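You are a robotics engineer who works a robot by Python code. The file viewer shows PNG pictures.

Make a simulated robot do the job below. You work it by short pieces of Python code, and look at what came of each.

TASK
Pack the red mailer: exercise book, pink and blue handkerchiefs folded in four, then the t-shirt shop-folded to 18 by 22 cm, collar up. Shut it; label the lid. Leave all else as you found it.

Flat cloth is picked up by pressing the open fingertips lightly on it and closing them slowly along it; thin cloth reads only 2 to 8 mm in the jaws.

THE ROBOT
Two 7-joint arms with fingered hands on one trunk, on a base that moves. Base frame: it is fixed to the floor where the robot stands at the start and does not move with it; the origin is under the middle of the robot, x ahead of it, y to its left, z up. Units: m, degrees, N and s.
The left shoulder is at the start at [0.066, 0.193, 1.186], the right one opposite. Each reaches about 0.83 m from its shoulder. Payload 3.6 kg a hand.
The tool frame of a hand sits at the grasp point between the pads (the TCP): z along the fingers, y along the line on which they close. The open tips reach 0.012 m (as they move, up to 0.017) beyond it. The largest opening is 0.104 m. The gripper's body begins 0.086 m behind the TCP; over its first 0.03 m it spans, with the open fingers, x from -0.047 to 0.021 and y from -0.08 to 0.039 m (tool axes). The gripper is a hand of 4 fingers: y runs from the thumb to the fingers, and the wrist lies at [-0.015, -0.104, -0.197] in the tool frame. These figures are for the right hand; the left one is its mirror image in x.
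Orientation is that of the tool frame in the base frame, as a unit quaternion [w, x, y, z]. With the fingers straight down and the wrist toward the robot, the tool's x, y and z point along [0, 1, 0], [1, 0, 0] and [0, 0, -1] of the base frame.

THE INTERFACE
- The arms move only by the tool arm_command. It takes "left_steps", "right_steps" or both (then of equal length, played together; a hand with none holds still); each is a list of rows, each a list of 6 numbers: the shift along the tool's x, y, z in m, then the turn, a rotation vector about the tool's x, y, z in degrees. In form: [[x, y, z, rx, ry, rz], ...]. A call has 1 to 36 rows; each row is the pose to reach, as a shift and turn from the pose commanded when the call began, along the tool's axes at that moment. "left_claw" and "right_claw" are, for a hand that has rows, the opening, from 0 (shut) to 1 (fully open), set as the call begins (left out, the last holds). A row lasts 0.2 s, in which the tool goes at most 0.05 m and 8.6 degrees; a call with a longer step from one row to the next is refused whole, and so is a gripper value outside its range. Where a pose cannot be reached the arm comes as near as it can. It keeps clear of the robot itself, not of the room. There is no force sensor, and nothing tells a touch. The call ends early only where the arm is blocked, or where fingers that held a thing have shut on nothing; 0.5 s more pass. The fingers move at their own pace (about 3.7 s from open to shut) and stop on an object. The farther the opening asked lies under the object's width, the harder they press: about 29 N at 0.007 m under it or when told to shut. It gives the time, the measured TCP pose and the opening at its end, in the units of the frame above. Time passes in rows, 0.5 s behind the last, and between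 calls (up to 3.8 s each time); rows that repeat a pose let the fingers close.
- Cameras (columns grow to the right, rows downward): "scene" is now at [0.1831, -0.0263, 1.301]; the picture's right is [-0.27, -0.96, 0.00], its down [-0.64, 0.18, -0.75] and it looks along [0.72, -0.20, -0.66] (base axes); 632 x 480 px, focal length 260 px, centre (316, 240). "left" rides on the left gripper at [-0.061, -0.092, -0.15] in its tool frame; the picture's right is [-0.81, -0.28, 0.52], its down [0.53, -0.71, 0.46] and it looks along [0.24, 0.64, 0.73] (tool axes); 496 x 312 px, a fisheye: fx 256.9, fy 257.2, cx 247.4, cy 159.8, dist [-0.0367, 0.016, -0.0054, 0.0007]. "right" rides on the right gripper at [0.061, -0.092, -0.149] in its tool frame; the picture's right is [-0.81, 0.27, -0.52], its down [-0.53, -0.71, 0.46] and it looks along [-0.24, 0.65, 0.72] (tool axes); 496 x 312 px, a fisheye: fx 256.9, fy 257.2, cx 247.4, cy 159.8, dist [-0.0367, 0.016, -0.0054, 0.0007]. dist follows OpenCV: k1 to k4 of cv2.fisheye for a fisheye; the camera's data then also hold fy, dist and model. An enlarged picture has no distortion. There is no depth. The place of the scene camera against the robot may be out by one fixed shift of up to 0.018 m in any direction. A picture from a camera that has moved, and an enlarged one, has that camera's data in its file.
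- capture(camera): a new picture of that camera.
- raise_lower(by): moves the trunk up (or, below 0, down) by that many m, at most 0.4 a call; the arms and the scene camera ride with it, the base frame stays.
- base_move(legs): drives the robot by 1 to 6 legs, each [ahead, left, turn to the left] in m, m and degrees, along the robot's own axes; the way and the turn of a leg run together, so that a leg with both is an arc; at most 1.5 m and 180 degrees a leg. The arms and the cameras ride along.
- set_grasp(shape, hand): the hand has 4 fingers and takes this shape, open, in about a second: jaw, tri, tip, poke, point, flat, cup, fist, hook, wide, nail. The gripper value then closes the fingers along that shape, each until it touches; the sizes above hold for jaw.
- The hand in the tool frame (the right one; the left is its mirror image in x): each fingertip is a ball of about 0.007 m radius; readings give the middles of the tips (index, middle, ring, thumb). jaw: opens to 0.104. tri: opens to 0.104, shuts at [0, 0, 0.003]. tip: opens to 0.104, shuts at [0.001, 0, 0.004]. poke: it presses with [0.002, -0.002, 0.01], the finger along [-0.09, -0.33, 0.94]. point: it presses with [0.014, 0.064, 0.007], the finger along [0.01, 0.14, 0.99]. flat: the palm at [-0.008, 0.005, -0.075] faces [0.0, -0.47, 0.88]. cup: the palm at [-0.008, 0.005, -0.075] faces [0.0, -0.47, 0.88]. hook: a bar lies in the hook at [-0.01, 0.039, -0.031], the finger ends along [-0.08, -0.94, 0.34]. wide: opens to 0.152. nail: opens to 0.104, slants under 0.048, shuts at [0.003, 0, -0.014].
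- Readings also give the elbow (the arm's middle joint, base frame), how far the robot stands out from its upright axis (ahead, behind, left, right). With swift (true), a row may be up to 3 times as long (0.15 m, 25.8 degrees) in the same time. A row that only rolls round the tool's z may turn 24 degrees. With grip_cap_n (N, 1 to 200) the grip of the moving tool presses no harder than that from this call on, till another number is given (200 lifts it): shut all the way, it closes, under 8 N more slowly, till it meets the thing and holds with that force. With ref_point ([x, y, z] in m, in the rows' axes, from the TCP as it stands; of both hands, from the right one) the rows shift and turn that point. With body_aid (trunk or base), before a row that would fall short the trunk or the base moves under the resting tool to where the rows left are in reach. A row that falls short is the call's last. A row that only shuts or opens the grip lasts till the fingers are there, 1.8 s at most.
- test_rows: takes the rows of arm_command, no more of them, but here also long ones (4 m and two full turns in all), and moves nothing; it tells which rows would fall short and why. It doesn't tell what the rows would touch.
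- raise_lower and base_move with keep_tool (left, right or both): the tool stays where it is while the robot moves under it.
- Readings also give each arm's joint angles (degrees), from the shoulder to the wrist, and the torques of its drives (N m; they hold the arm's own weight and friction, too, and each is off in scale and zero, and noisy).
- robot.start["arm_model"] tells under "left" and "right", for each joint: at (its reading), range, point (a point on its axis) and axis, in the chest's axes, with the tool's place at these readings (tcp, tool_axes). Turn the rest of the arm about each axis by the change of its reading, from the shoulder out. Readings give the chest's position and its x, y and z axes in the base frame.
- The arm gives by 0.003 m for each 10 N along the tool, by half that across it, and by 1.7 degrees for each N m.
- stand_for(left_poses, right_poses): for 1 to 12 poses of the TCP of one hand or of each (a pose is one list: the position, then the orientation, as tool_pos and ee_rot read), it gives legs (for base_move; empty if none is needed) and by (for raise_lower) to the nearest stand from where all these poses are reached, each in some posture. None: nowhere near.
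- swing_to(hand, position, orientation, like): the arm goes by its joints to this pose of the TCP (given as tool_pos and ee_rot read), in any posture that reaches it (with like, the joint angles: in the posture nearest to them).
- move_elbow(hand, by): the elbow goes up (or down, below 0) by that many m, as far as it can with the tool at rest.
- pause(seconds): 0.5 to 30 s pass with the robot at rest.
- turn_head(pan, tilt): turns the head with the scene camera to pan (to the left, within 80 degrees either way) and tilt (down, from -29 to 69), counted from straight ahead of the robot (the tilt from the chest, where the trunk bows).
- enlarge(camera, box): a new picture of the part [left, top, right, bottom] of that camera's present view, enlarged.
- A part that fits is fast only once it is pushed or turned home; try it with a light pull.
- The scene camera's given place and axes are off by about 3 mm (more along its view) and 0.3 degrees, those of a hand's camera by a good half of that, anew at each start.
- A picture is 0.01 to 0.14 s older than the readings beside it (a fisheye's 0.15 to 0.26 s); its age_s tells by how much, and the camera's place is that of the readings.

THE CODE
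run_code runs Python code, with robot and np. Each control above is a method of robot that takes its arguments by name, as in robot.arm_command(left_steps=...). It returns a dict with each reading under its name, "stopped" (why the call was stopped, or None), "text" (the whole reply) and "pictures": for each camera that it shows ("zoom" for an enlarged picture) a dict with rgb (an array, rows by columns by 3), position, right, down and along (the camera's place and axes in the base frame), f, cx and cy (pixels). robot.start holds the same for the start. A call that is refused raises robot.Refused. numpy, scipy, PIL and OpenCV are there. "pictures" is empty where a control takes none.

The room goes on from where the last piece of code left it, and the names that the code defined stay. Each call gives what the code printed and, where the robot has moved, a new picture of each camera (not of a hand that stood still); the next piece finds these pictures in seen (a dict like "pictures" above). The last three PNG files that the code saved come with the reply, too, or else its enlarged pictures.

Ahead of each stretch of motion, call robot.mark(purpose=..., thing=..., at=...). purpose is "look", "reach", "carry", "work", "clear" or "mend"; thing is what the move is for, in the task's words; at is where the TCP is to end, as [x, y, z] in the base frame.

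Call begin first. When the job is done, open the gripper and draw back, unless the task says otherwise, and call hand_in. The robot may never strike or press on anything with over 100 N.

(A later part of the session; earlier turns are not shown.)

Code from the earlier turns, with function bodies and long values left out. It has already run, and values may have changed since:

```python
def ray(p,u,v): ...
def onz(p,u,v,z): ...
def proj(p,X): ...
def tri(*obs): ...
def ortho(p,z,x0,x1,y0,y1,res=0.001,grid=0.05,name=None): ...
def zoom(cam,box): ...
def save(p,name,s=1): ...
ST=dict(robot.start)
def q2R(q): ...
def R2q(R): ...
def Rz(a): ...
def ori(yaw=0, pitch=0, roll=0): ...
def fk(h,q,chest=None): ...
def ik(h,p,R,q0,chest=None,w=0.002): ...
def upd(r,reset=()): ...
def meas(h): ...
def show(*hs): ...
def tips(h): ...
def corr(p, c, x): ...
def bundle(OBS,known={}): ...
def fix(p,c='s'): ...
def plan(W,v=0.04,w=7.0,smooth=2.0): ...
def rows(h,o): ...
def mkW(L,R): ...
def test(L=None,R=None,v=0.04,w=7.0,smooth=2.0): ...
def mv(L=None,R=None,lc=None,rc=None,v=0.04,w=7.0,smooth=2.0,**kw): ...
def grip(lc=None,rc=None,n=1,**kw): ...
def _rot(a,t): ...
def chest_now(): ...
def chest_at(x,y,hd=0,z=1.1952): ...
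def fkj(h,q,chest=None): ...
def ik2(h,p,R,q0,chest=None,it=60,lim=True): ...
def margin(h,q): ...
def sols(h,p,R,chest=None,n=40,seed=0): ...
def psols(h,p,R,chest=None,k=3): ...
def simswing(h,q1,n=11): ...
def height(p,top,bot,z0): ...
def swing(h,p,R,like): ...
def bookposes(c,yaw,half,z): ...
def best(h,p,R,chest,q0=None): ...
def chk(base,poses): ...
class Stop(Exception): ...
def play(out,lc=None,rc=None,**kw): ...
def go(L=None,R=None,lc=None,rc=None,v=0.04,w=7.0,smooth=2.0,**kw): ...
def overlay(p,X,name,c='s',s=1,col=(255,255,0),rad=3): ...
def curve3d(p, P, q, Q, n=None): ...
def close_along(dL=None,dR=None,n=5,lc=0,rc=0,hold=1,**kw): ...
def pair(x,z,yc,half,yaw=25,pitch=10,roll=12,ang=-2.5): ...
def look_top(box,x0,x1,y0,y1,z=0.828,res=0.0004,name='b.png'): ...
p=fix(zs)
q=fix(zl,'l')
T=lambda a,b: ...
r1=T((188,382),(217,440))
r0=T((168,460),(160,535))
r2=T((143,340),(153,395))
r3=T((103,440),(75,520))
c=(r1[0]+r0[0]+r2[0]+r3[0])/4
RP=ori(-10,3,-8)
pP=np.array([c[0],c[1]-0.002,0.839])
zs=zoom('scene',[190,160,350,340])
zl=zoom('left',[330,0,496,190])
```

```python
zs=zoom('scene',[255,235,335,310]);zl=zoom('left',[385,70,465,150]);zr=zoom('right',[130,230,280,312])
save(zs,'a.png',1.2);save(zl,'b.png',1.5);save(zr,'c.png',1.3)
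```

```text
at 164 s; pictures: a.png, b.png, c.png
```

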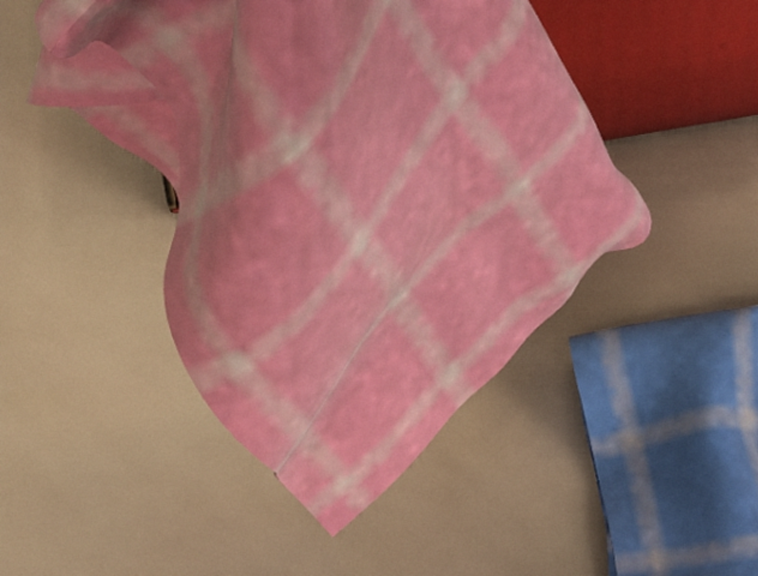

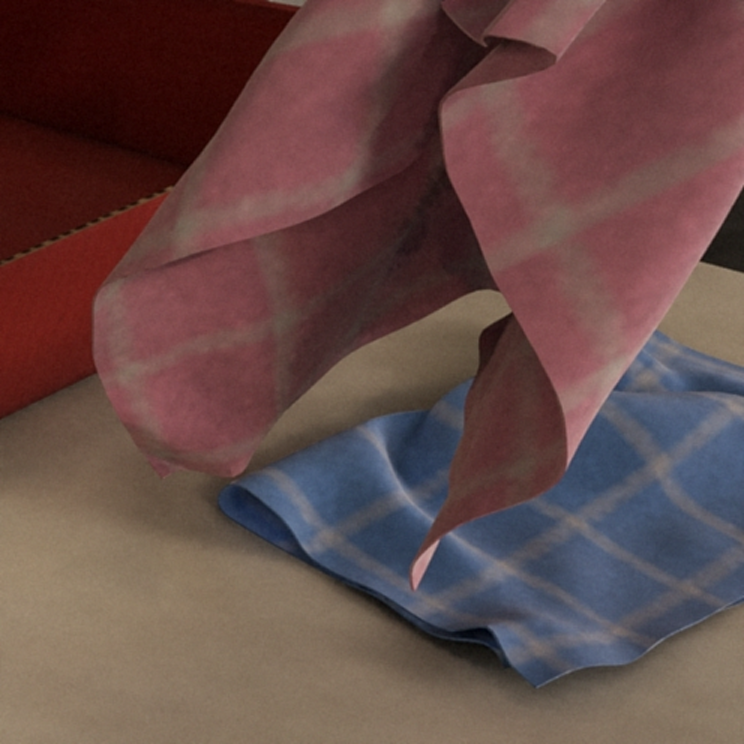

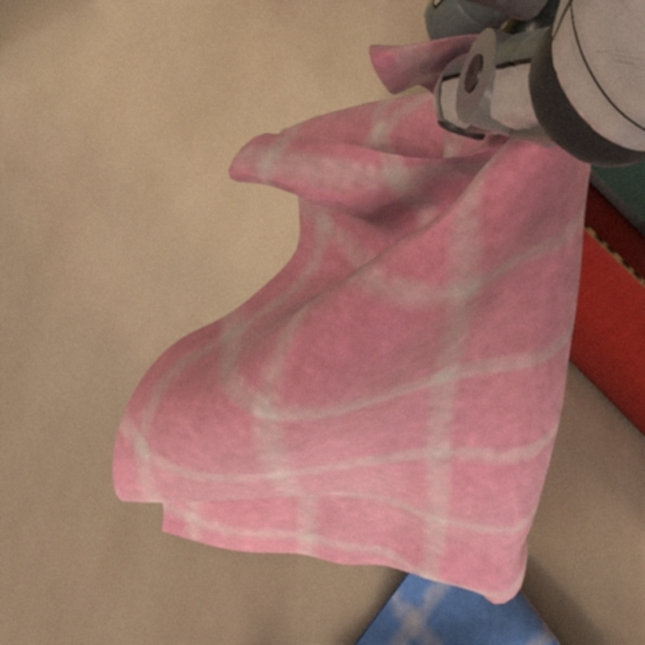

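```python
p=fix(zs);q=fix(zl,'l');s=fix(zr,'r')
print('corner',tri((p,333/1.2,536/1.2),(q,413/1.5,590/1.5),(s,163/1.3,531/1.3)))
print('left hem');curve3d(q,np.array([(412,562),(440,535),(480,517),(550,488),(567,440)])/1.5,p,np.array([(333,536),(305,505),(275,473),(235,430),(195,380),(165,300)])/1.2)
print('right hem');curve3d(q,np.array([(425,540),(450,470),(468,400),(480,340)])/1.5,p,np.array([(333,536),(400,470),(470,395),(560,305),(640,245)])/1.2)
for a,b in[((343,490),(195,518)),((452,378),(308,538)),((305,430),(150,492)),((400,292),(295,495))]: print(tri((p,a[0]/1.2,a[1]/1.2),(s,b[0]/1.3,b[1]/1.3)))
```

```text
corner (array([ 0.5919, -0.3085,  0.8886]), [0.0001, 0.0018, 0.0017])
left hem
(np.float64(274.6666666666667), np.float64(374.6666666666667)) [ 0.5962 -0.3017  0.9015] 0.0
(np.float64(293.3333333333333), np.float64(356.6666666666667)) [ 0.5935 -0.2977  0.9146] 0.0
(np.float64(320.0), np.float64(344.6666666666667)) [ 0.5883 -0.2962  0.9244] 0.0001
(np.float64(366.6666666666667), np.float64(325.3333333333333)) [ 0.5799 -0.294   0.9392] 0.0
(np.float64(378.0), np.float64(293.3333333333333)) [ 0.5816 -0.2871  0.9554] 0.0
right hem
(np.float64(283.3333333333333), np.float64(360.0)) [ 0.6018 -0.3265  0.8929] 0.0001
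(np.float64(300.0), np.float64(313.3333333333333)) [ 0.6108 -0.3469  0.9033] 0.0001
(np.float64(312.0), np.float64(266.6666666666667)) [ 0.6223 -0.3706  0.9119] 0.0
(np.float64(320.0), np.float64(226.66666666666666)) [ 0.6347 -0.3978  0.9163] 0.0
(array([ 0.5954, -0.3132,  0.9008]), [0.0004, 0.0004])
(array([ 0.6078, -0.3438,  0.9176]), [0.0001, 0.0001])
(array([ 0.5802, -0.3015,  0.9471]), [0.0023, 0.0023])
(array([ 0.5989, -0.3302,  0.9629]), [0.0005, 0.0005])
at 164 s; pictures: none, as the robot has not moved
```

```python
RA=ori(14,4,-76);cA=np.array([0.600,-0.319,0.912]);pA=cA-RA@[0,0,0.0035]
print('wrist',pA+RA@[0.015,-0.104,-0.197])
robot.mark(purpose='reach',thing='pink handkerchief',at=[float(a) for a in pA])
r=go(L=[([0.60,-0.14,0.965],ori(0,4,-52)),(pA-0.06*RA[:,2],RA),(pA,RA)],v=[0.04,0.035,0.018],w=6);show('left');print(tips('left'))
zs=zoom('scene',[240,225,340,315])
r=grip(lc=0,n=2);print(ST['left_fingertips'])
zs=zoom('scene',[240,225,340,315]);zl=zoom('left',[190,130,350,290])
```

```text
wrist [ 0.4491 -0.1524  0.9386]
left pos [ 0.5992 -0.3151  0.9131] err [0.0001 0.0006 0.0003] rot err 0.4 w 0.0364 q [48.7, 36.7, -62.5, 117.6, -31.1, -31.4, 147.1] elb [0.318, 0.107, 0.944]
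t 167.5 base [0.1296, -0.2447, -1.2] chest [0.1799, -0.2487, 1.1939]
[[ 0.6235 -0.3154  0.9225]
 [ 0.6239 -0.3106  0.9048]
 [ 0.578  -0.2578  0.9018]
 [ 0.5752 -0.324   0.9104]]
[[-0.0089, 0.0019, 0.0046], [0.0069, 0.0026, 0.0045], [0.0249, -0.0073, -0.0565], [0.0, -0.0097, 0.0043]]
at 170 s; pictures: scene, left, 241_zoom.png, 243_zoom.png, 244_zoom.png
```

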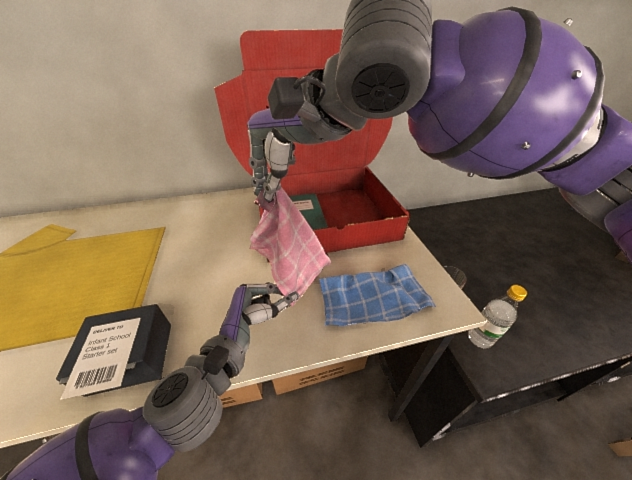

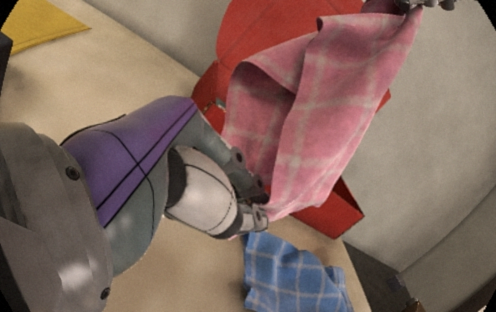

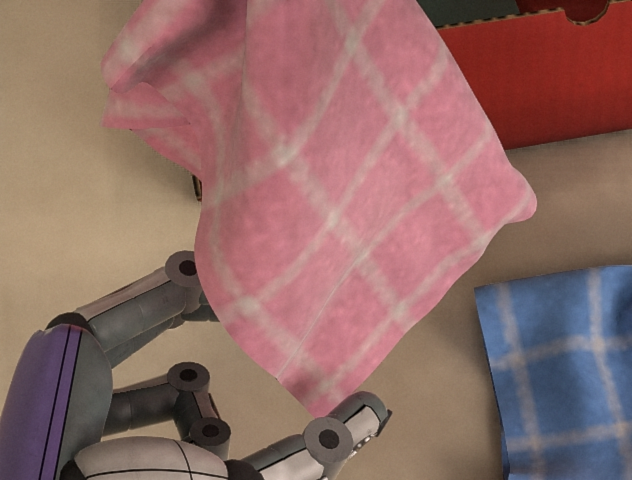

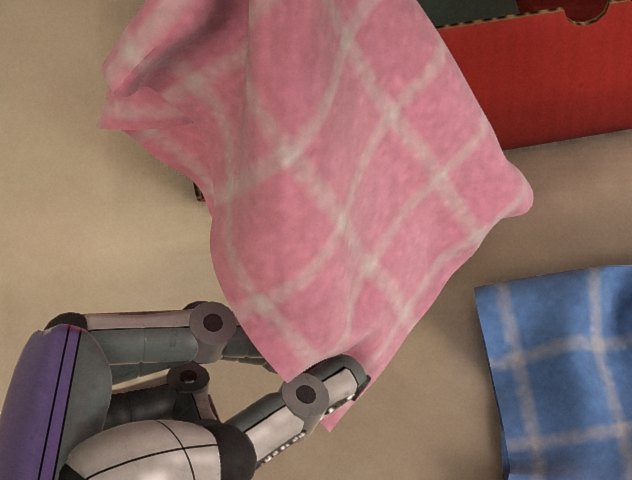

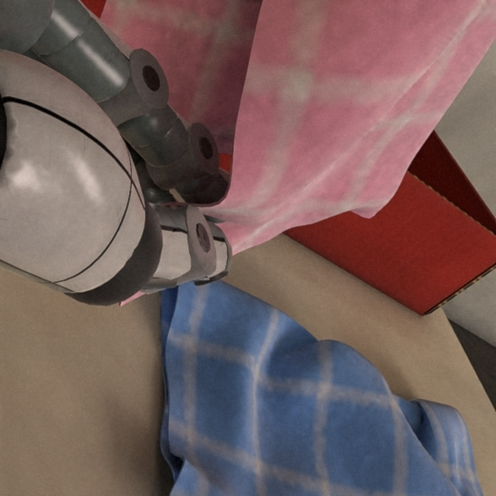

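```python
robot.mark(purpose='work',thing='pink handkerchief',at=[0.63,-0.235,1.145])
L=[([0.605,-0.255,0.97],ori(-10,8,-50)),([0.618,-0.225,1.06],ori(-35,12,-22)),([0.63,-0.235,1.145],ori(-60,15,0))]
R=[([0.635,-0.355,1.10],ori(20,11,13)),([0.635,-0.385,1.07],ori(20,10,17)),([0.63,-0.37,1.035],ori(20,10,20))]
r=go(L=L,R=R,v=0.03,w=6.5);show()
r=grip(rc=0.35,n=3)
r=go(R=[([0.625,-0.405,1.06],ori(20,10,25)),([0.60,-0.47,1.02],ori(20,8,45))],v=0.02);show();print(ST['left_fingertips'])
zs=zoom('scene',[170,160,330,340]);zr=zoom('right',[50,0,250,260])
```

```text
left pos [ 0.6297 -0.2333  1.1457] err [-0.0003  0.0017  0.0007] rot err 0.3 w 0.0 q [106.9, 41.7, -53.4, 111.4, 86.1, -68.9, 9.0] elb [0.454, 0.128, 1.16]
right pos [ 0.6299 -0.3694  1.0355] err [-0.0001  0.0006  0.0005] rot err 0.3 w 0.0 q [96.1, 62.2, -63.5, 122.0, 71.5, -53.3, 44.6] elb [0.35, -0.709, 1.138]
t 174.8 base [0.1296, -0.2447, -1.2] chest [0.1798, -0.2486, 1.1943]
left pos [ 0.6297 -0.2332  1.1455] err [-0.0003  0.0018  0.0005] rot err 0.4 w 0.0 q [106.8, 41.8, -53.4, 111.4, 86.1, -68.9, 9.1] elb [0.454, 0.128, 1.16]
right pos [ 0.6005 -0.4699  1.0205] err [0.0005 0.0001 0.0005] rot err 0.2 w 0.0372 q [77.2, 78.4, -54.5, 106.1, 130.3, -43.7, -5.2] elb [0.264, -0.744, 1.144]
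t 178.6 base [0.1296, -0.2447, -1.2] chest [0.1798, -0.2486, 1.1943]
[[-0.0103, 0.0005, 0.0036], [0.0093, 0.0018, 0.0049], [0.0247, -0.0048, -0.0656], [0.0005, -0.0085, 0.0037]]
at 179 s; pictures: scene, right, left, 251_zoom.png, 252_zoom.png
```

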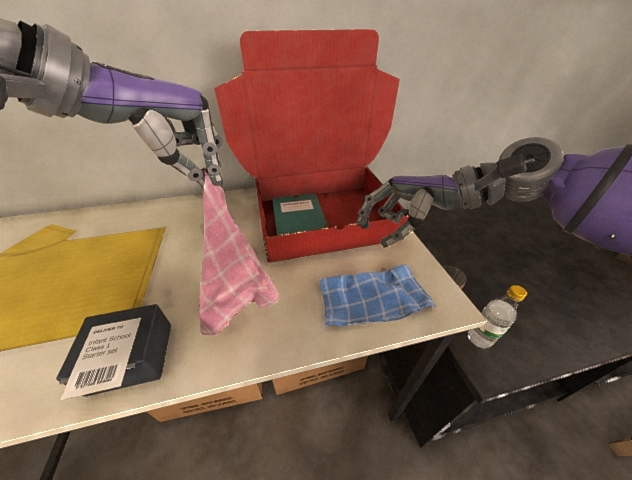

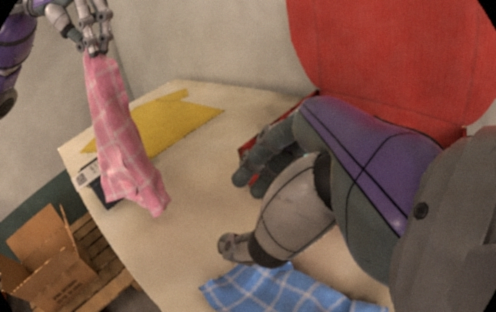

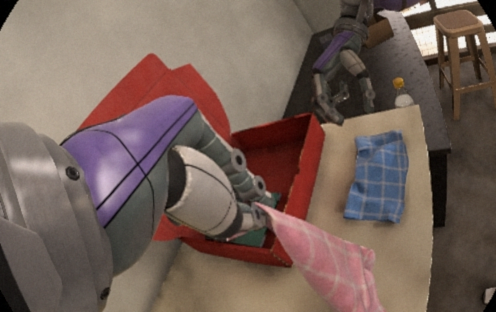

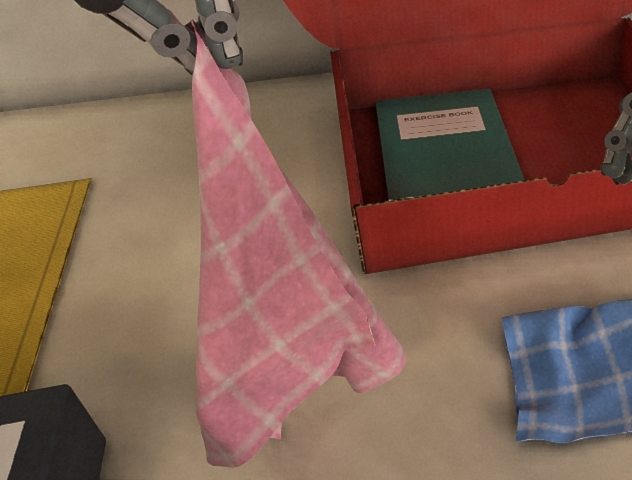

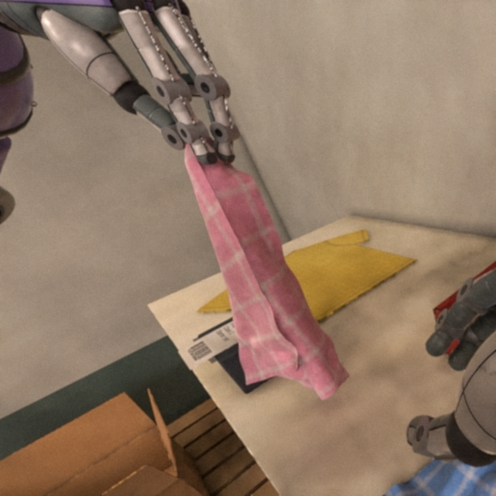

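```python
zs=zoom('scene',[215,255,295,325]);zr=zoom('right',[90,140,180,225]);zl=zoom('left',[320,220,400,312])
save(zs,'a.png',1.4);save(zr,'b.png',1.7);save(zl,'c.png',1.3)
```

```text
at 182 s; pictures: a.png, b.png, c.png
```

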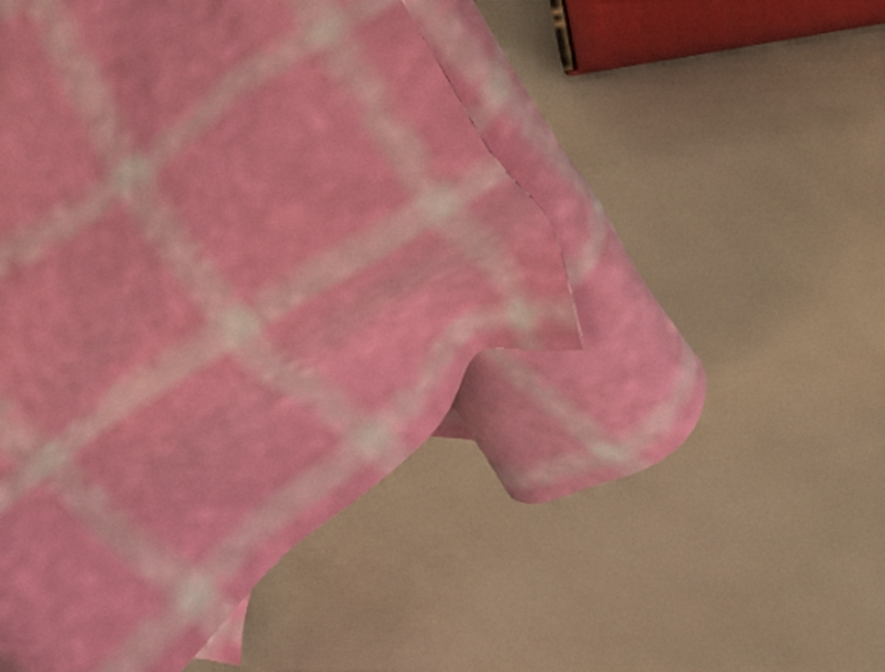

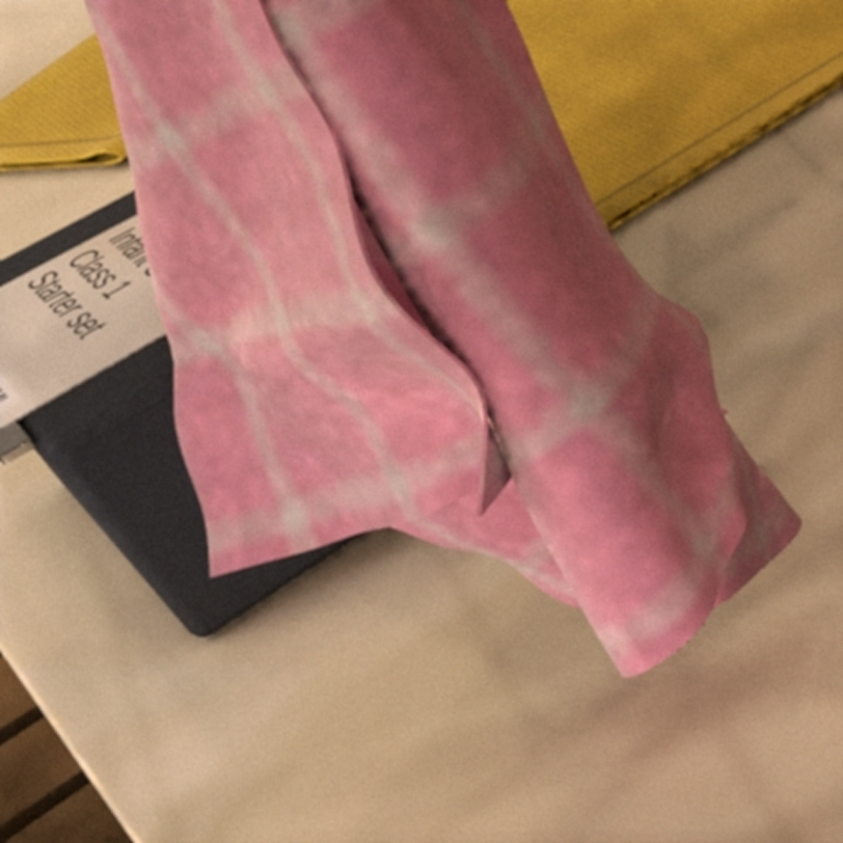

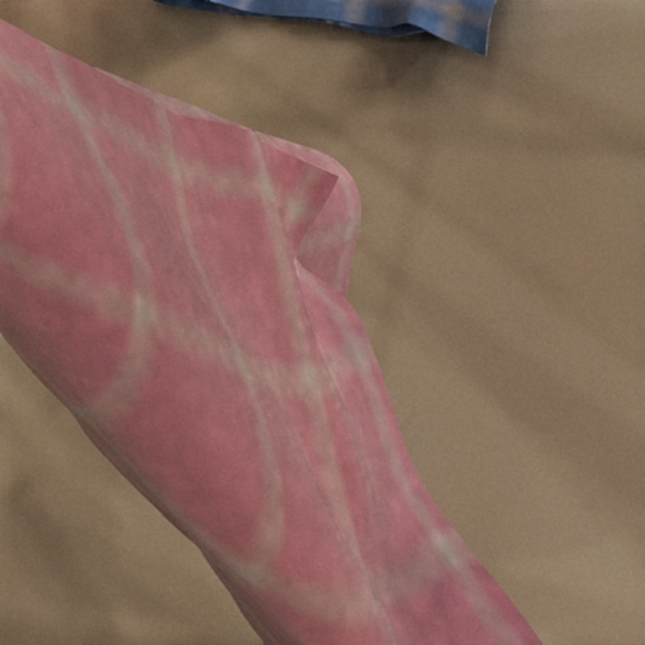

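```python
p=fix(zs);q=fix(zr,'r');s=fix(zl,'l');T=lambda a,b:tri((p,a[0]/1.4,a[1]/1.4),(q,b[0]/1.7,b[1]/1.7))
print('corner',tri((p,582/1.4,349/1.4),(q,482/1.7,514/1.7),(s,337/1.3,176/1.3)))
print('x up',T((437,205),(368,305)),'x side',T((375,440),(402,485)),'diag',T((240,328),(285,325)),'x side2',T((195,595),(293,517)))
print('top hem');curve3d(q,np.array([(487,420),(455,360),(385,280),(345,170)])/1.7,p,np.array([(582,349),(570,285),(550,220),(490,150),(420,35),(400,0)])/1.4)
print('side hem');curve3d(q,np.array([(475,490),(440,512),(390,527),(300,555)])/1.7,p,np.array([(582,349),(485,348),(465,375),(435,432),(330,515),(245,600),(195,660)])/1.4)
print('behind',T((495,95),(432,238)),T((590,255),(585,410)),T((610,452),(625,632)))
```

```text
corner (array([ 0.5834, -0.279 ,  0.9511]), [0.001, 0.0009, 0.0009])
x up (array([ 0.5902, -0.2596,  0.9869]), [0.0008, 0.0008]) x side (array([ 0.5826, -0.2408,  0.9403]), [0.0006, 0.0006]) diag (array([ 0.5845, -0.2251,  0.9739]), [0.0011, 0.0011]) x side2 (array([ 0.5694, -0.2072,  0.9271]), [0.0009, 0.0009])
top hem
(np.float64(286.47058823529414), np.float64(247.05882352941177)) [ 0.5919 -0.2777  0.9649] 0.0001
(np.float64(267.6470588235294), np.float64(211.76470588235296)) [ 0.5929 -0.2761  0.9776] 0.0
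(np.float64(226.47058823529412), np.float64(164.7058823529412)) [ 0.5914 -0.2705  0.9945] 0.0001
(np.float64(202.94117647058823), np.float64(100.0)) [ 0.5965 -0.2646  1.0122] 0.0001
side hem
(np.float64(279.4117647058824), np.float64(288.2352941176471)) [ 0.5854 -0.2727  0.9511] 0.0
(np.float64(258.8235294117647), np.float64(301.1764705882353)) [ 0.5846 -0.2433  0.9314] 0.0
(np.float64(229.41176470588235), np.float64(310.0)) [ 0.5791 -0.2254  0.9231] 0.0
(np.float64(176.47058823529412), np.float64(326.47058823529414)) [ 0.566  -0.2058  0.9171] 0.0
behind (array([ 0.6014, -0.2722,  0.998 ]), [0.0008, 0.0008]) (array([ 0.604 , -0.2822,  0.9554]), [0.0028, 0.0028]) (array([ 0.5927, -0.2797,  0.9085]), [0.0002, 0.0002])
at 182 s; pictures: none, as the robot has not moved
```

```python
RB=ori(-12,0,70);fB=np.array([0.600,-0.259,0.961]);pB=fB-RB@[0,0.02,0.004]
print(pB,'wrist',pB+RB@[-0.015,-0.104,-0.197]);chk(None,[('right',pB,RB)])
robot.mark(purpose='reach',thing='pink handkerchief',at=[float(a) for a in pB])
r=go(R=[(pB+[-0.004,-0.075,0.0],RB),(pB+[-0.001,-0.025,-0.008],RB),(pB,RB)],rc=0.25,v=[0.03,0.018,0.01],w=6,smooth=1.5);show('right');print(tips('right'))
zs=zoom('scene',[215,245,315,335]);zr=zoom('right',[150,130,310,290]);zl=zoom('left',[320,200,420,312])
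```

```text
[ 0.5797 -0.2585  0.9624] wrist [ 0.4384 -0.423   1.0157]
   right [ 0.58 -0.26  0.96] ('m12', array([ 28.,  28., -23., 132.,  30., -43.,  77.]))
right pos [ 0.5799 -0.2583  0.9629] err [0.0002 0.0002 0.0005] rot err 0.1 w 0.0257 q [30.4, 33.4, -27.6, 131.9, 26.8, -40.3, 85.0] elb [0.233, -0.603, 0.92]
t 186.1 base [0.1296, -0.2447, -1.2] chest [0.1798, -0.2486, 1.1946]
[[ 0.6006 -0.2556  0.9698]
 [ 0.5997 -0.2616  0.9542]
 [ 0.5616 -0.3155  0.9576]
 [ 0.5602 -0.2515  0.9618]]
at 186 s; pictures: scene, right, 259_zoom.png, 260_zoom.png, 261_zoom.png
```

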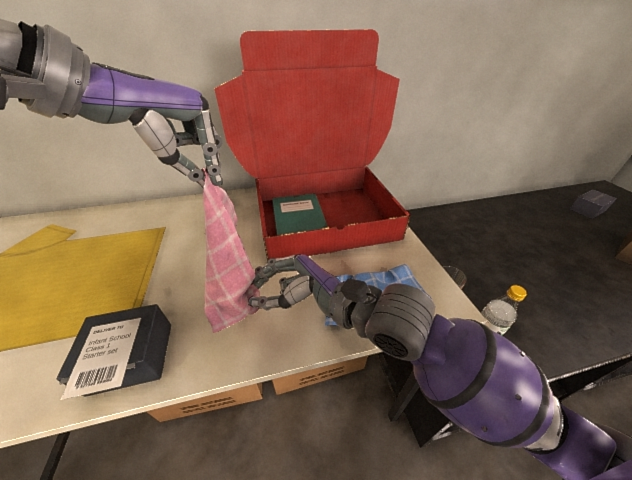

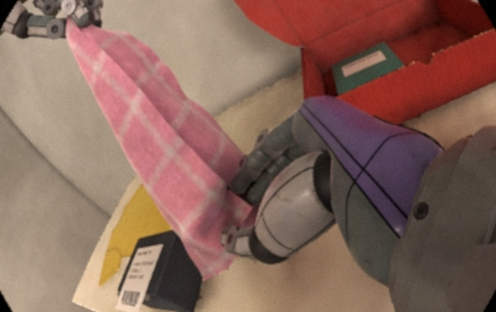

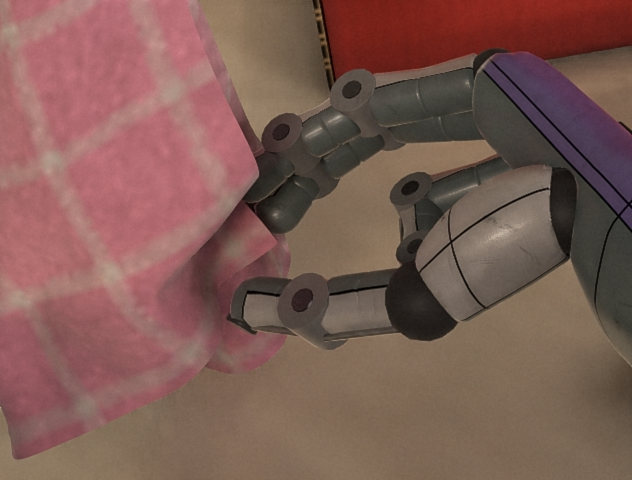

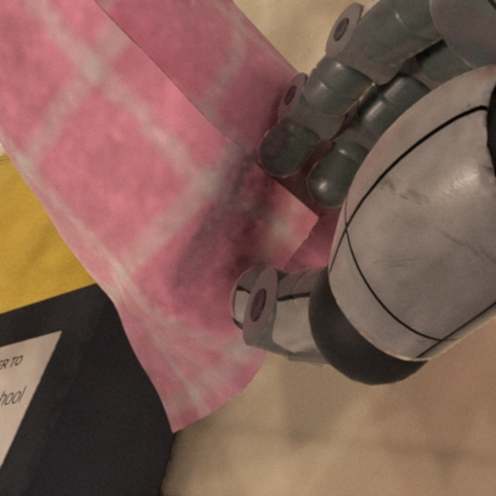

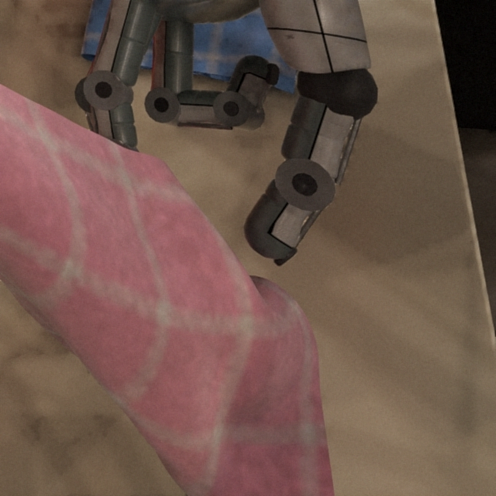

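```python
p=fix(zs);q=fix(zr,'r');s=fix(zl,'l')
print('corner',tri((p,276,243),(q,318,216)),'x up',tri((p,215,167),(q,197,190)),tri((p,215,167),(s,135,185)))
print('top hem');curve3d(p,[(262,222),(243,200),(259,175),(240,140),(215,85)],q,[(318,216),(275,180),(255,152),(215,125),(150,55),(100,0)])
print('side hem');curve3d(q,[(305,240),(290,262),(240,395),(175,430)],p,[(276,243),(250,270),(225,285),(228,325),(205,368),(100,430),(15,460)])
z2=zoom('scene',[238,272,278,312]);z3=zoom('right',[205,165,265,225])
```

```text
corner (array([ 0.587 , -0.259 ,  0.9553]), [0.0007, 0.0007]) x up (array([ 0.5827, -0.2459,  0.9907]), [0.0069, 0.0069]) (array([ 0.5922, -0.2507,  0.9952]), [0.0048, 0.0048])
top hem
(262, 222) [ 0.5878 -0.2566  0.9666] 0.0
(243, 200) [ 0.5937 -0.2523  0.9717] 0.0
(259, 175) [ 0.5851 -0.259   0.9906] 0.0
(240, 140) [ 0.5878 -0.2559  1.0037] 0.0001
(215, 85) [ 0.5932 -0.2527  1.0222] 0.0
side hem
(305, 240) [ 0.5854 -0.2501  0.9488] 0.0
(290, 262) [ 0.5839 -0.2413  0.9438] 0.0
(240, 395) [ 0.5777 -0.1825  0.8944] 0.0
(175, 430) [ 0.5556 -0.1841  0.9228] 0.0019
at 189 s; pictures: 263_zoom.png, 264_zoom.png
```

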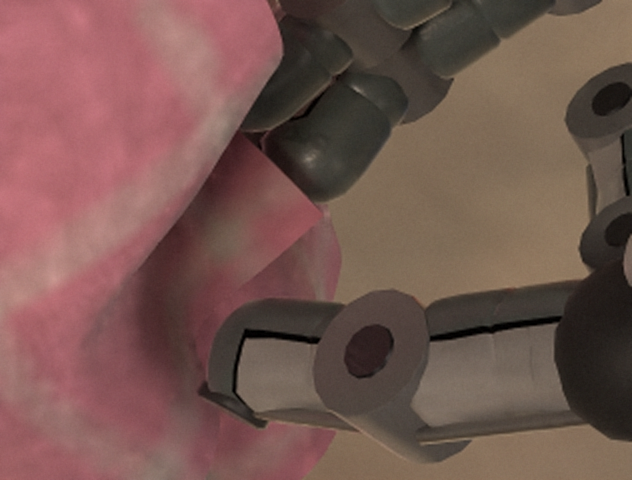

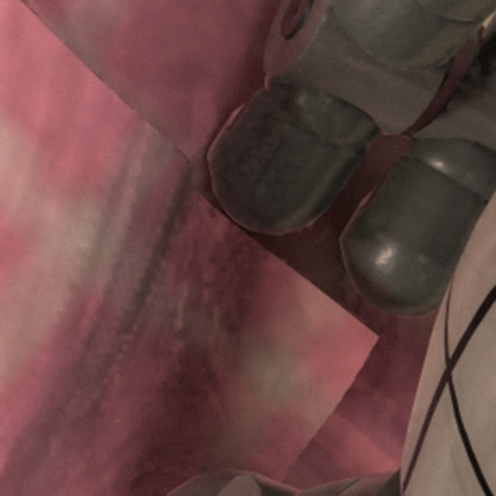

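```python
robot.mark(purpose='mend',thing='pink handkerchief',at=[0.55,-0.29,0.955])
RB=ori(-12,0,70);f0=np.array([0.599,-0.312,0.953])
r=go(R=[(f0-RB@[0,0.051,0.004],RB)],rc=0.85,v=0.005,smooth=1);show('right');print(tips('right'))
zs=zoom('scene',[230,255,310,325]);zr=zoom('right',[150,110,290,250]);zl=zoom('left',[320,200,420,312])
```

```text
right pos [ 0.5486 -0.3048  0.9551] err [0.0003 0.0003 0.0007] rot err 0.2 w 0.0894 q [20.0, 44.1, -20.7, 136.1, 31.6, -31.6, 85.0] elb [0.189, -0.651, 0.953]
t 191.5 base [0.1296, -0.2447, -1.2] chest [0.1798, -0.2487, 1.1946]
[[ 0.5997 -0.3074  0.9615]
 [ 0.5989 -0.3144  0.9459]
 [ 0.5304 -0.362   0.9497]
 [ 0.4986 -0.2915  0.9542]]
at 192 s; pictures: scene, right, 267_zoom.png, 268_zoom.png, 269_zoom.png
```

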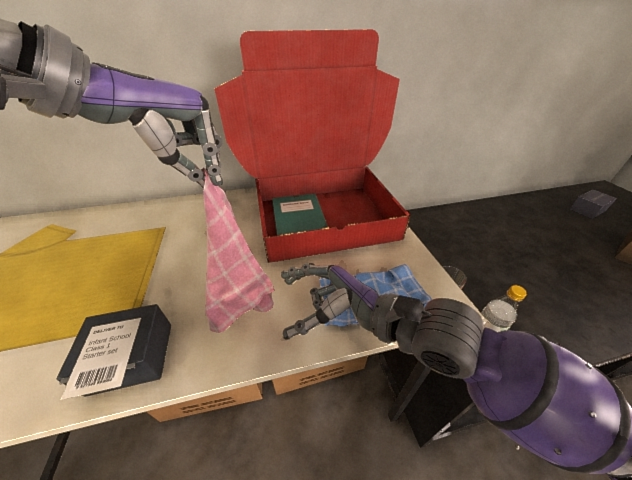

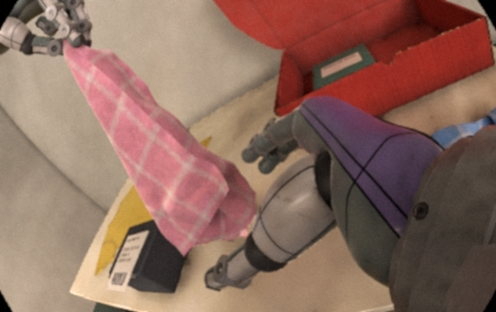

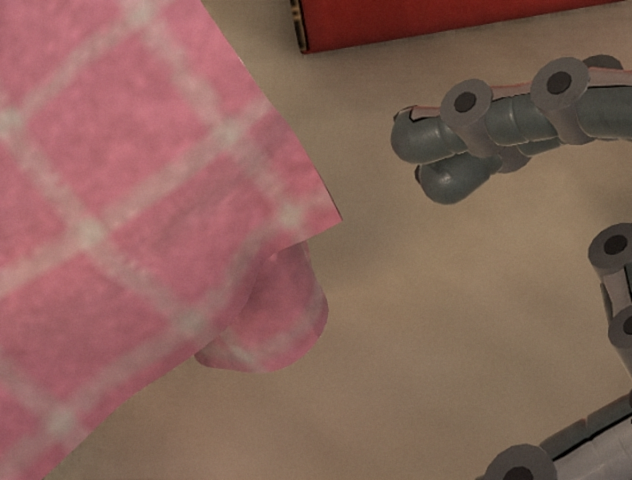

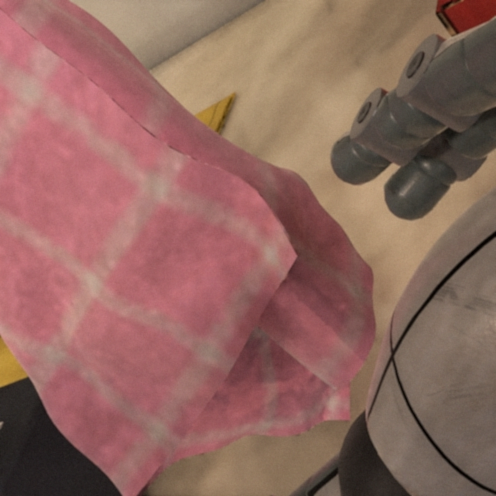

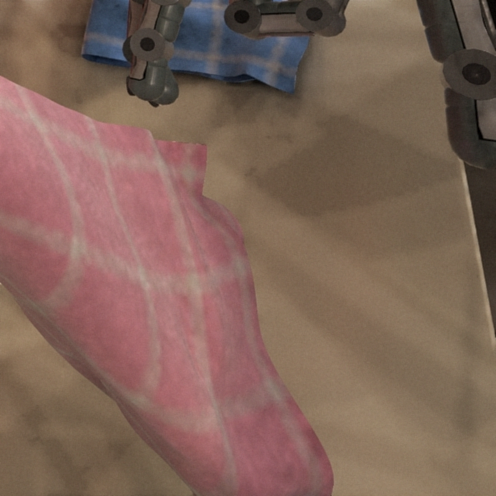

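```python
p=fix(zs);q=fix(zr,'r');s=fix(zl,'l')
C=tri((p,342,219),(q,297,256),(s,207,144));U=tri((p,230,132),(q,158,190));Sd=tri((p,190,325),(q,210,355));print(C,U,Sd)
print('top hem');curve3d(q,[(280,220),(250,182),(200,162),(150,135)],p,[(342,219),(320,170),(290,122),(245,65),(205,0)])
assert np.linalg.norm(C[0]-[0.585,-0.275,0.952])<0.015
f1=np.array([C[0][0]+0.0135,C[0][1]+0.019,C[0][2]+0.006]);print(f1)
robot.mark(purpose='reach',thing='pink handkerchief',at=[float(a) for a in f1-RB@[0,0.051,0.004]])
r=go(R=[(f1+[0.002,-0.02,-0.004]-RB@[0,0.051,0.004],RB),(f1-RB@[0,0.051,0.004],RB)],v=[0.018,0.01],smooth=1.5);show('right');print(tips('right'))
zs=zoom('scene',[230,255,310,325]);zr=zoom('right',[180,110,300,230])
```

```text
(array([ 0.5813, -0.287 ,  0.9576]), [0.0035, 0.0025, 0.0014]) (array([ 0.5912, -0.2637,  0.9874]), [0.0023, 0.0023]) (array([ 0.5751, -0.2458,  0.9419]), [0.0019, 0.0019])
top hem
(280, 220) [ 0.5882 -0.2851  0.9622] 0.0001
(250, 182) [ 0.595  -0.2817  0.9726] 0.0
(200, 162) [ 0.5891 -0.2795  0.9875] 0.0
(150, 135) [ 0.5876 -0.2757  1.001 ] 0.0
[ 0.5948 -0.268   0.9636]
right pos [ 0.5446 -0.2603  0.9658] err [0.0005 0.0008 0.0008] rot err 0.1 w 0.0894 q [23.7, 34.6, -25.8, 138.5, 23.4, -41.1, 86.2] elb [0.202, -0.609, 0.92]
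t 193.2 base [0.1296, -0.2447, -1.2] chest [0.1799, -0.2485, 1.1942]
[[ 0.5957 -0.263   0.9722]
 [ 0.5949 -0.27    0.9566]
 [ 0.5263 -0.3175  0.9605]
 [ 0.4946 -0.2469  0.9648]]
at 193 s; pictures: scene, right, 273_zoom.png, 274_zoom.png
```

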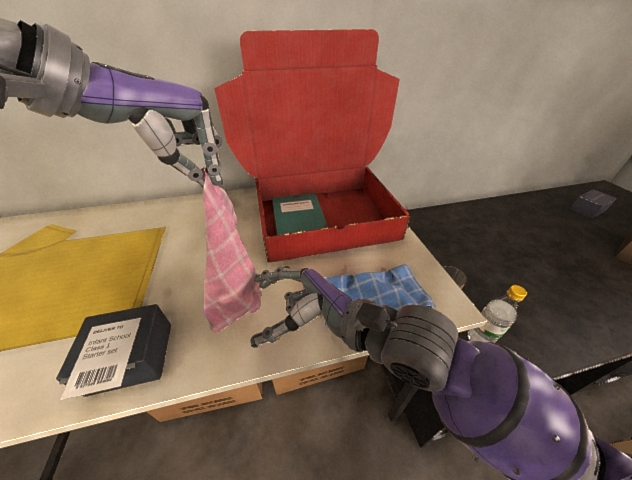

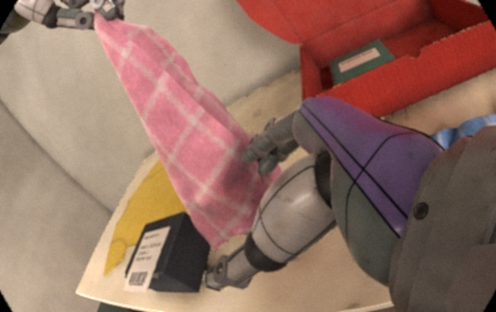

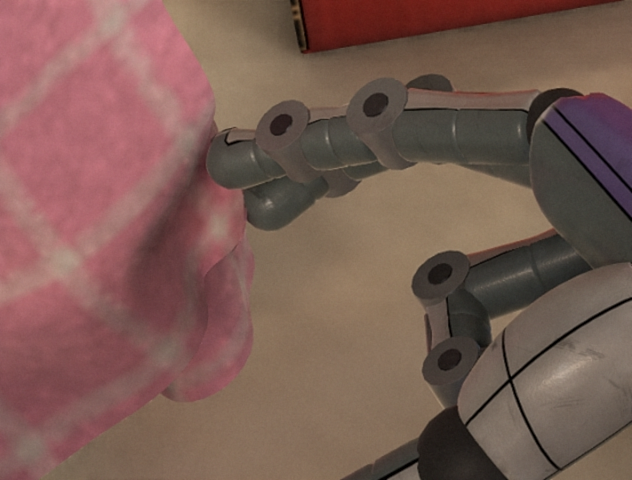

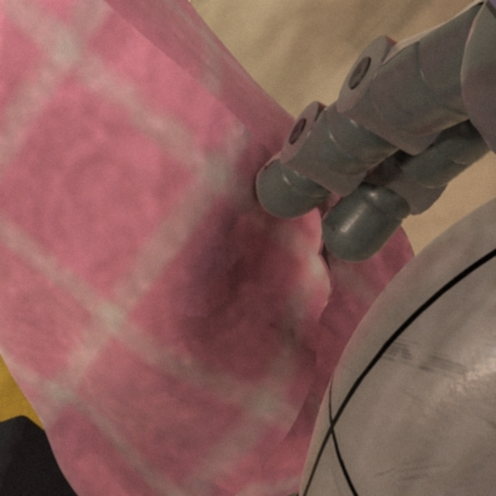

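```python
robot.mark(purpose='mend',thing='pink handkerchief',at=[0.555,-0.30,0.96])
f0=np.array([0.606,-0.305,0.958])
r=go(R=[(f0-RB@[0,0.051,0.004],RB)],v=0.015,smooth=1);show('right');print(tips('right'))
```

```text
right pos [ 0.5557 -0.2972  0.9599] err [0.0004 0.0009 0.0005] rot err 0.2 w 0.0894 q [22.8, 42.4, -22.0, 135.7, 31.1, -33.9, 85.4] elb [0.199, -0.644, 0.946]
t 194.9 base [0.1296, -0.2447, -1.2] chest [0.1798, -0.2486, 1.1942]
[[ 0.6069 -0.2997  0.9662]
 [ 0.606  -0.3068  0.9506]
 [ 0.5375 -0.3544  0.9546]
 [ 0.5056 -0.284   0.959 ]]
at 195 s; pictures: scene, right
```

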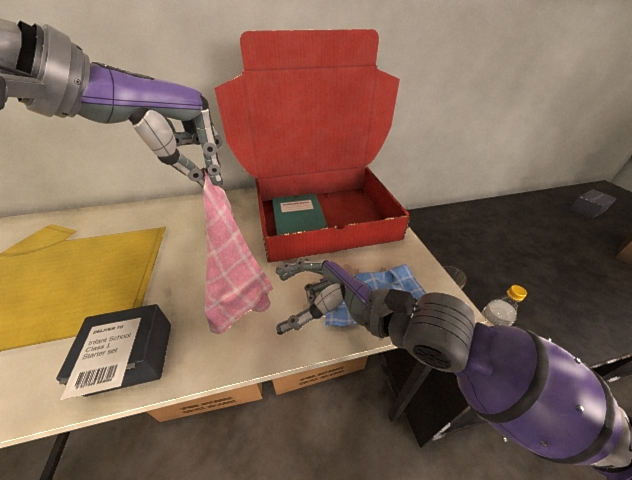

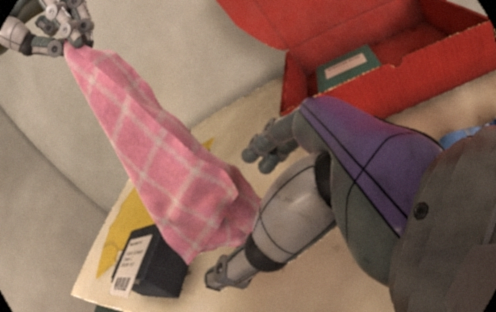

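```python
zs=zoom('scene',[235,255,295,315]);zr=zoom('right',[170,130,270,230]);zl=zoom('left',[330,210,400,280])
```

```text
at 197 s; pictures: 279_zoom.png, 280_zoom.png, 281_zoom.png
```

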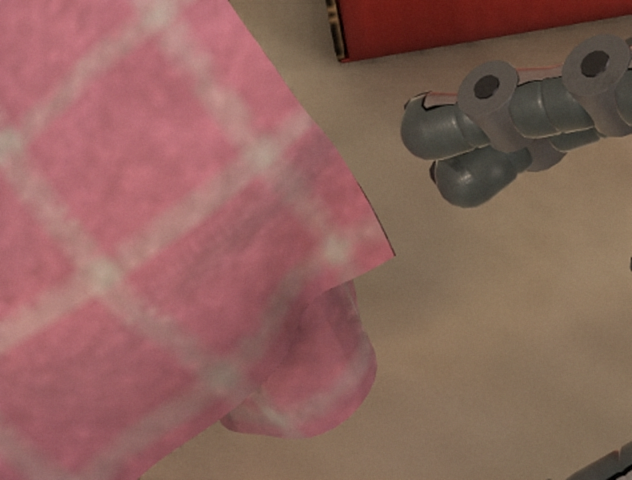

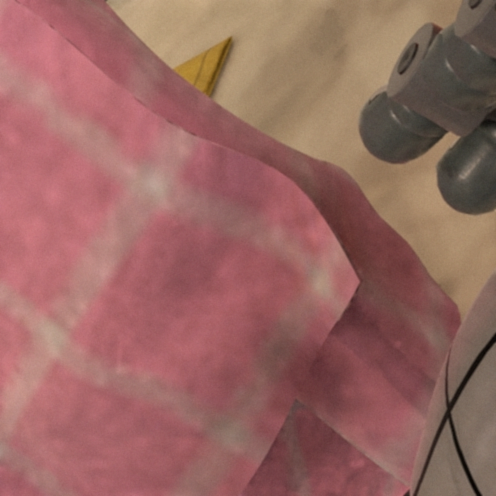

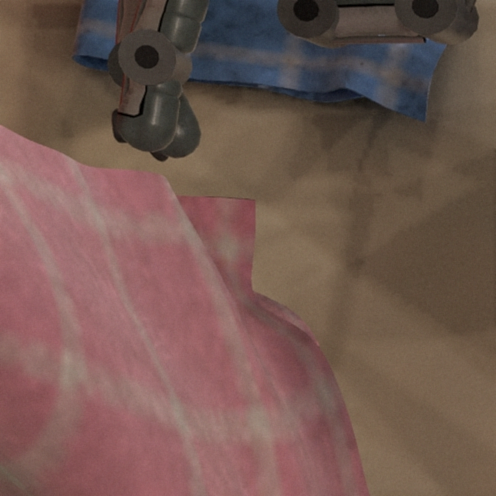

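```python
p=fix(zs);q=fix(zr,'r');s=fix(zl,'l')
C=tri((p,395,256),(q,359,283),(s,256,200));U=tri((p,262,160),(q,155,188));Sd=tri((p,225,382),(q,232,438));print(C,U,Sd,tri((p,335,248),(q,318,283),(s,232,245)))
print('top hem');curve3d(q,[(340,245),(315,205),(290,177),(245,155),(195,135),(140,100)],p,[(395,256),(380,220),(358,180),(330,140),(300,103),(232,0)])
print('with left');curve3d(s,[(230,199),(180,197),(165,176),(120,170),(75,162)],q,[(359,283),(340,245),(315,205),(290,177),(245,155),(195,135),(140,100),(50,25)])
```

```text
(array([ 0.585 , -0.288 ,  0.9564]), [0.0007, 0.0016, 0.0011]) (array([ 0.5913, -0.2653,  0.9871]), [0.0007, 0.0007]) (array([ 0.5741, -0.2491,  0.9422]), [0.001, 0.001]) (array([ 0.591 , -0.2767,  0.9555]), [0.0012, 0.0017, 0.0011])
top hem
(340, 245) [ 0.5881 -0.287   0.9613] 0.0
(315, 205) [ 0.5942 -0.2847  0.9671] 0.0
(290, 177) [ 0.5975 -0.2826  0.9725] 0.0
(245, 155) [ 0.5956 -0.2803  0.9817] 0.0
(195, 135) [ 0.5921 -0.2784  0.9914] 0.0
(140, 100) [ 0.5931 -0.2746  1.0013] 0.0001
with left
(230, 199) [ 0.59   -0.2862  0.9627] 0.0
(180, 197) [ 0.5983 -0.2817  0.9728] 0.0
(165, 176) [ 0.5938 -0.2746  0.9994] 0.0
(120, 170) [ 0.5985 -0.2689  1.014 ] 0.0001
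(75, 162) [ 0.6044 -0.2663  1.0185] 0.0026
at 197 s; pictures: none, as the robot has not moved
```

```python
f1=np.array([0.6065,-0.268,0.961])
robot.mark(purpose='reach',thing='pink handkerchief',at=[float(a) for a in f1-RB@[0,0.051,0.004]])
r=go(R=[(f1+[0.002,-0.018,0]-RB@[0,0.051,0.004],RB),(f1-RB@[0,0.051,0.004],RB)],v=[0.015,0.009],smooth=1.5);show('right');print(tips('right'))
zs=zoom('scene',[225,255,295,320]);zr=zoom('right',[190,120,290,220]);zl=zoom('left',[330,215,410,295])
```

```text
right pos [ 0.5557 -0.2603  0.9624] err [-0.0001  0.0008  0.    ] rot err 0.3 w 0.0894 q [25.4, 34.1, -26.1, 136.1, 24.8, -40.5, 85.2] elb [0.21, -0.606, 0.919]
t 198.0 base [0.1296, -0.2447, -1.2] chest [0.1798, -0.2486, 1.1942]
[[ 0.6068 -0.2629  0.9689]
 [ 0.606  -0.2699  0.9533]
 [ 0.5375 -0.3175  0.957 ]
 [ 0.5057 -0.247   0.9614]]
at 198 s; pictures: scene, right, 284_zoom.png, 285_zoom.png, 286_zoom.png
```

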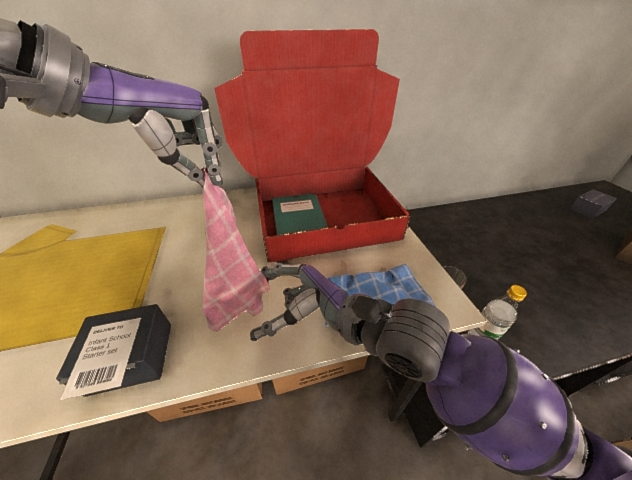

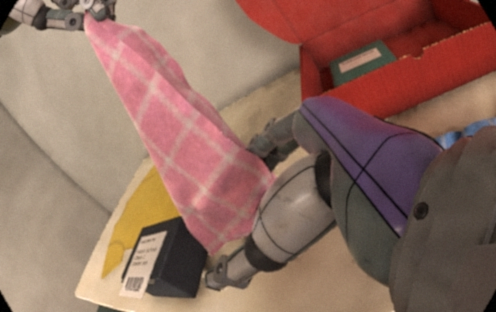

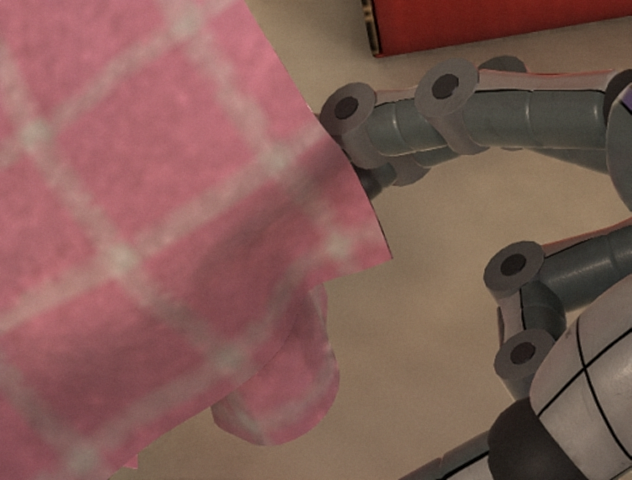

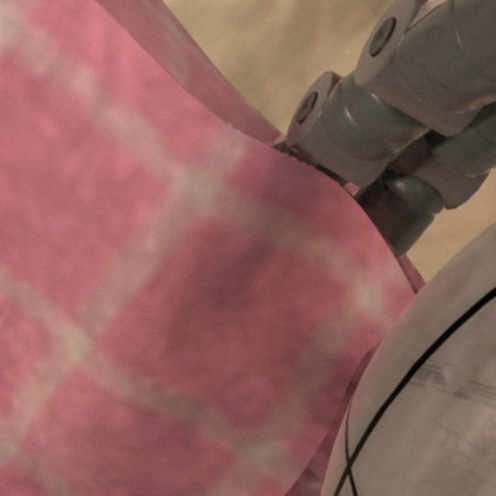

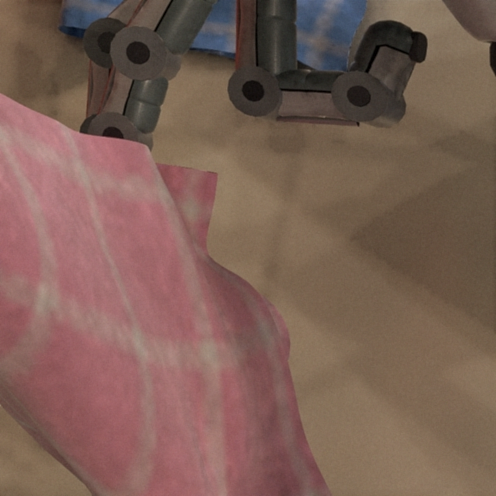

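```python
r=close_along(dR=RB[:,1]*0.040+np.array([0,0.004,0.001]),n=15,hold=2);show('right');print(ST['right_fingertips'])
zs=zoom('scene',[225,255,295,320]);zr=zoom('right',[170,150,290,270])
```

```text
right pos [ 0.5954 -0.2645  0.9638] err [0.0004 0.0009 0.0004] rot err 0.2 w 0.0 q [33.2, 34.4, -27.8, 129.2, 29.5, -39.3, 84.5] elb [0.245, -0.608, 0.925]
t 202.8 base [0.1296, -0.2447, -1.2] chest [0.1798, -0.2486, 1.1944]
[[0.0099, 0.001, 0.0035], [-0.0083, 0.0015, 0.0044], [-0.025, -0.0068, -0.0561], [0.0003, -0.0087, 0.0056]]
at 203 s; pictures: scene, right, 289_zoom.png, 290_zoom.png
```

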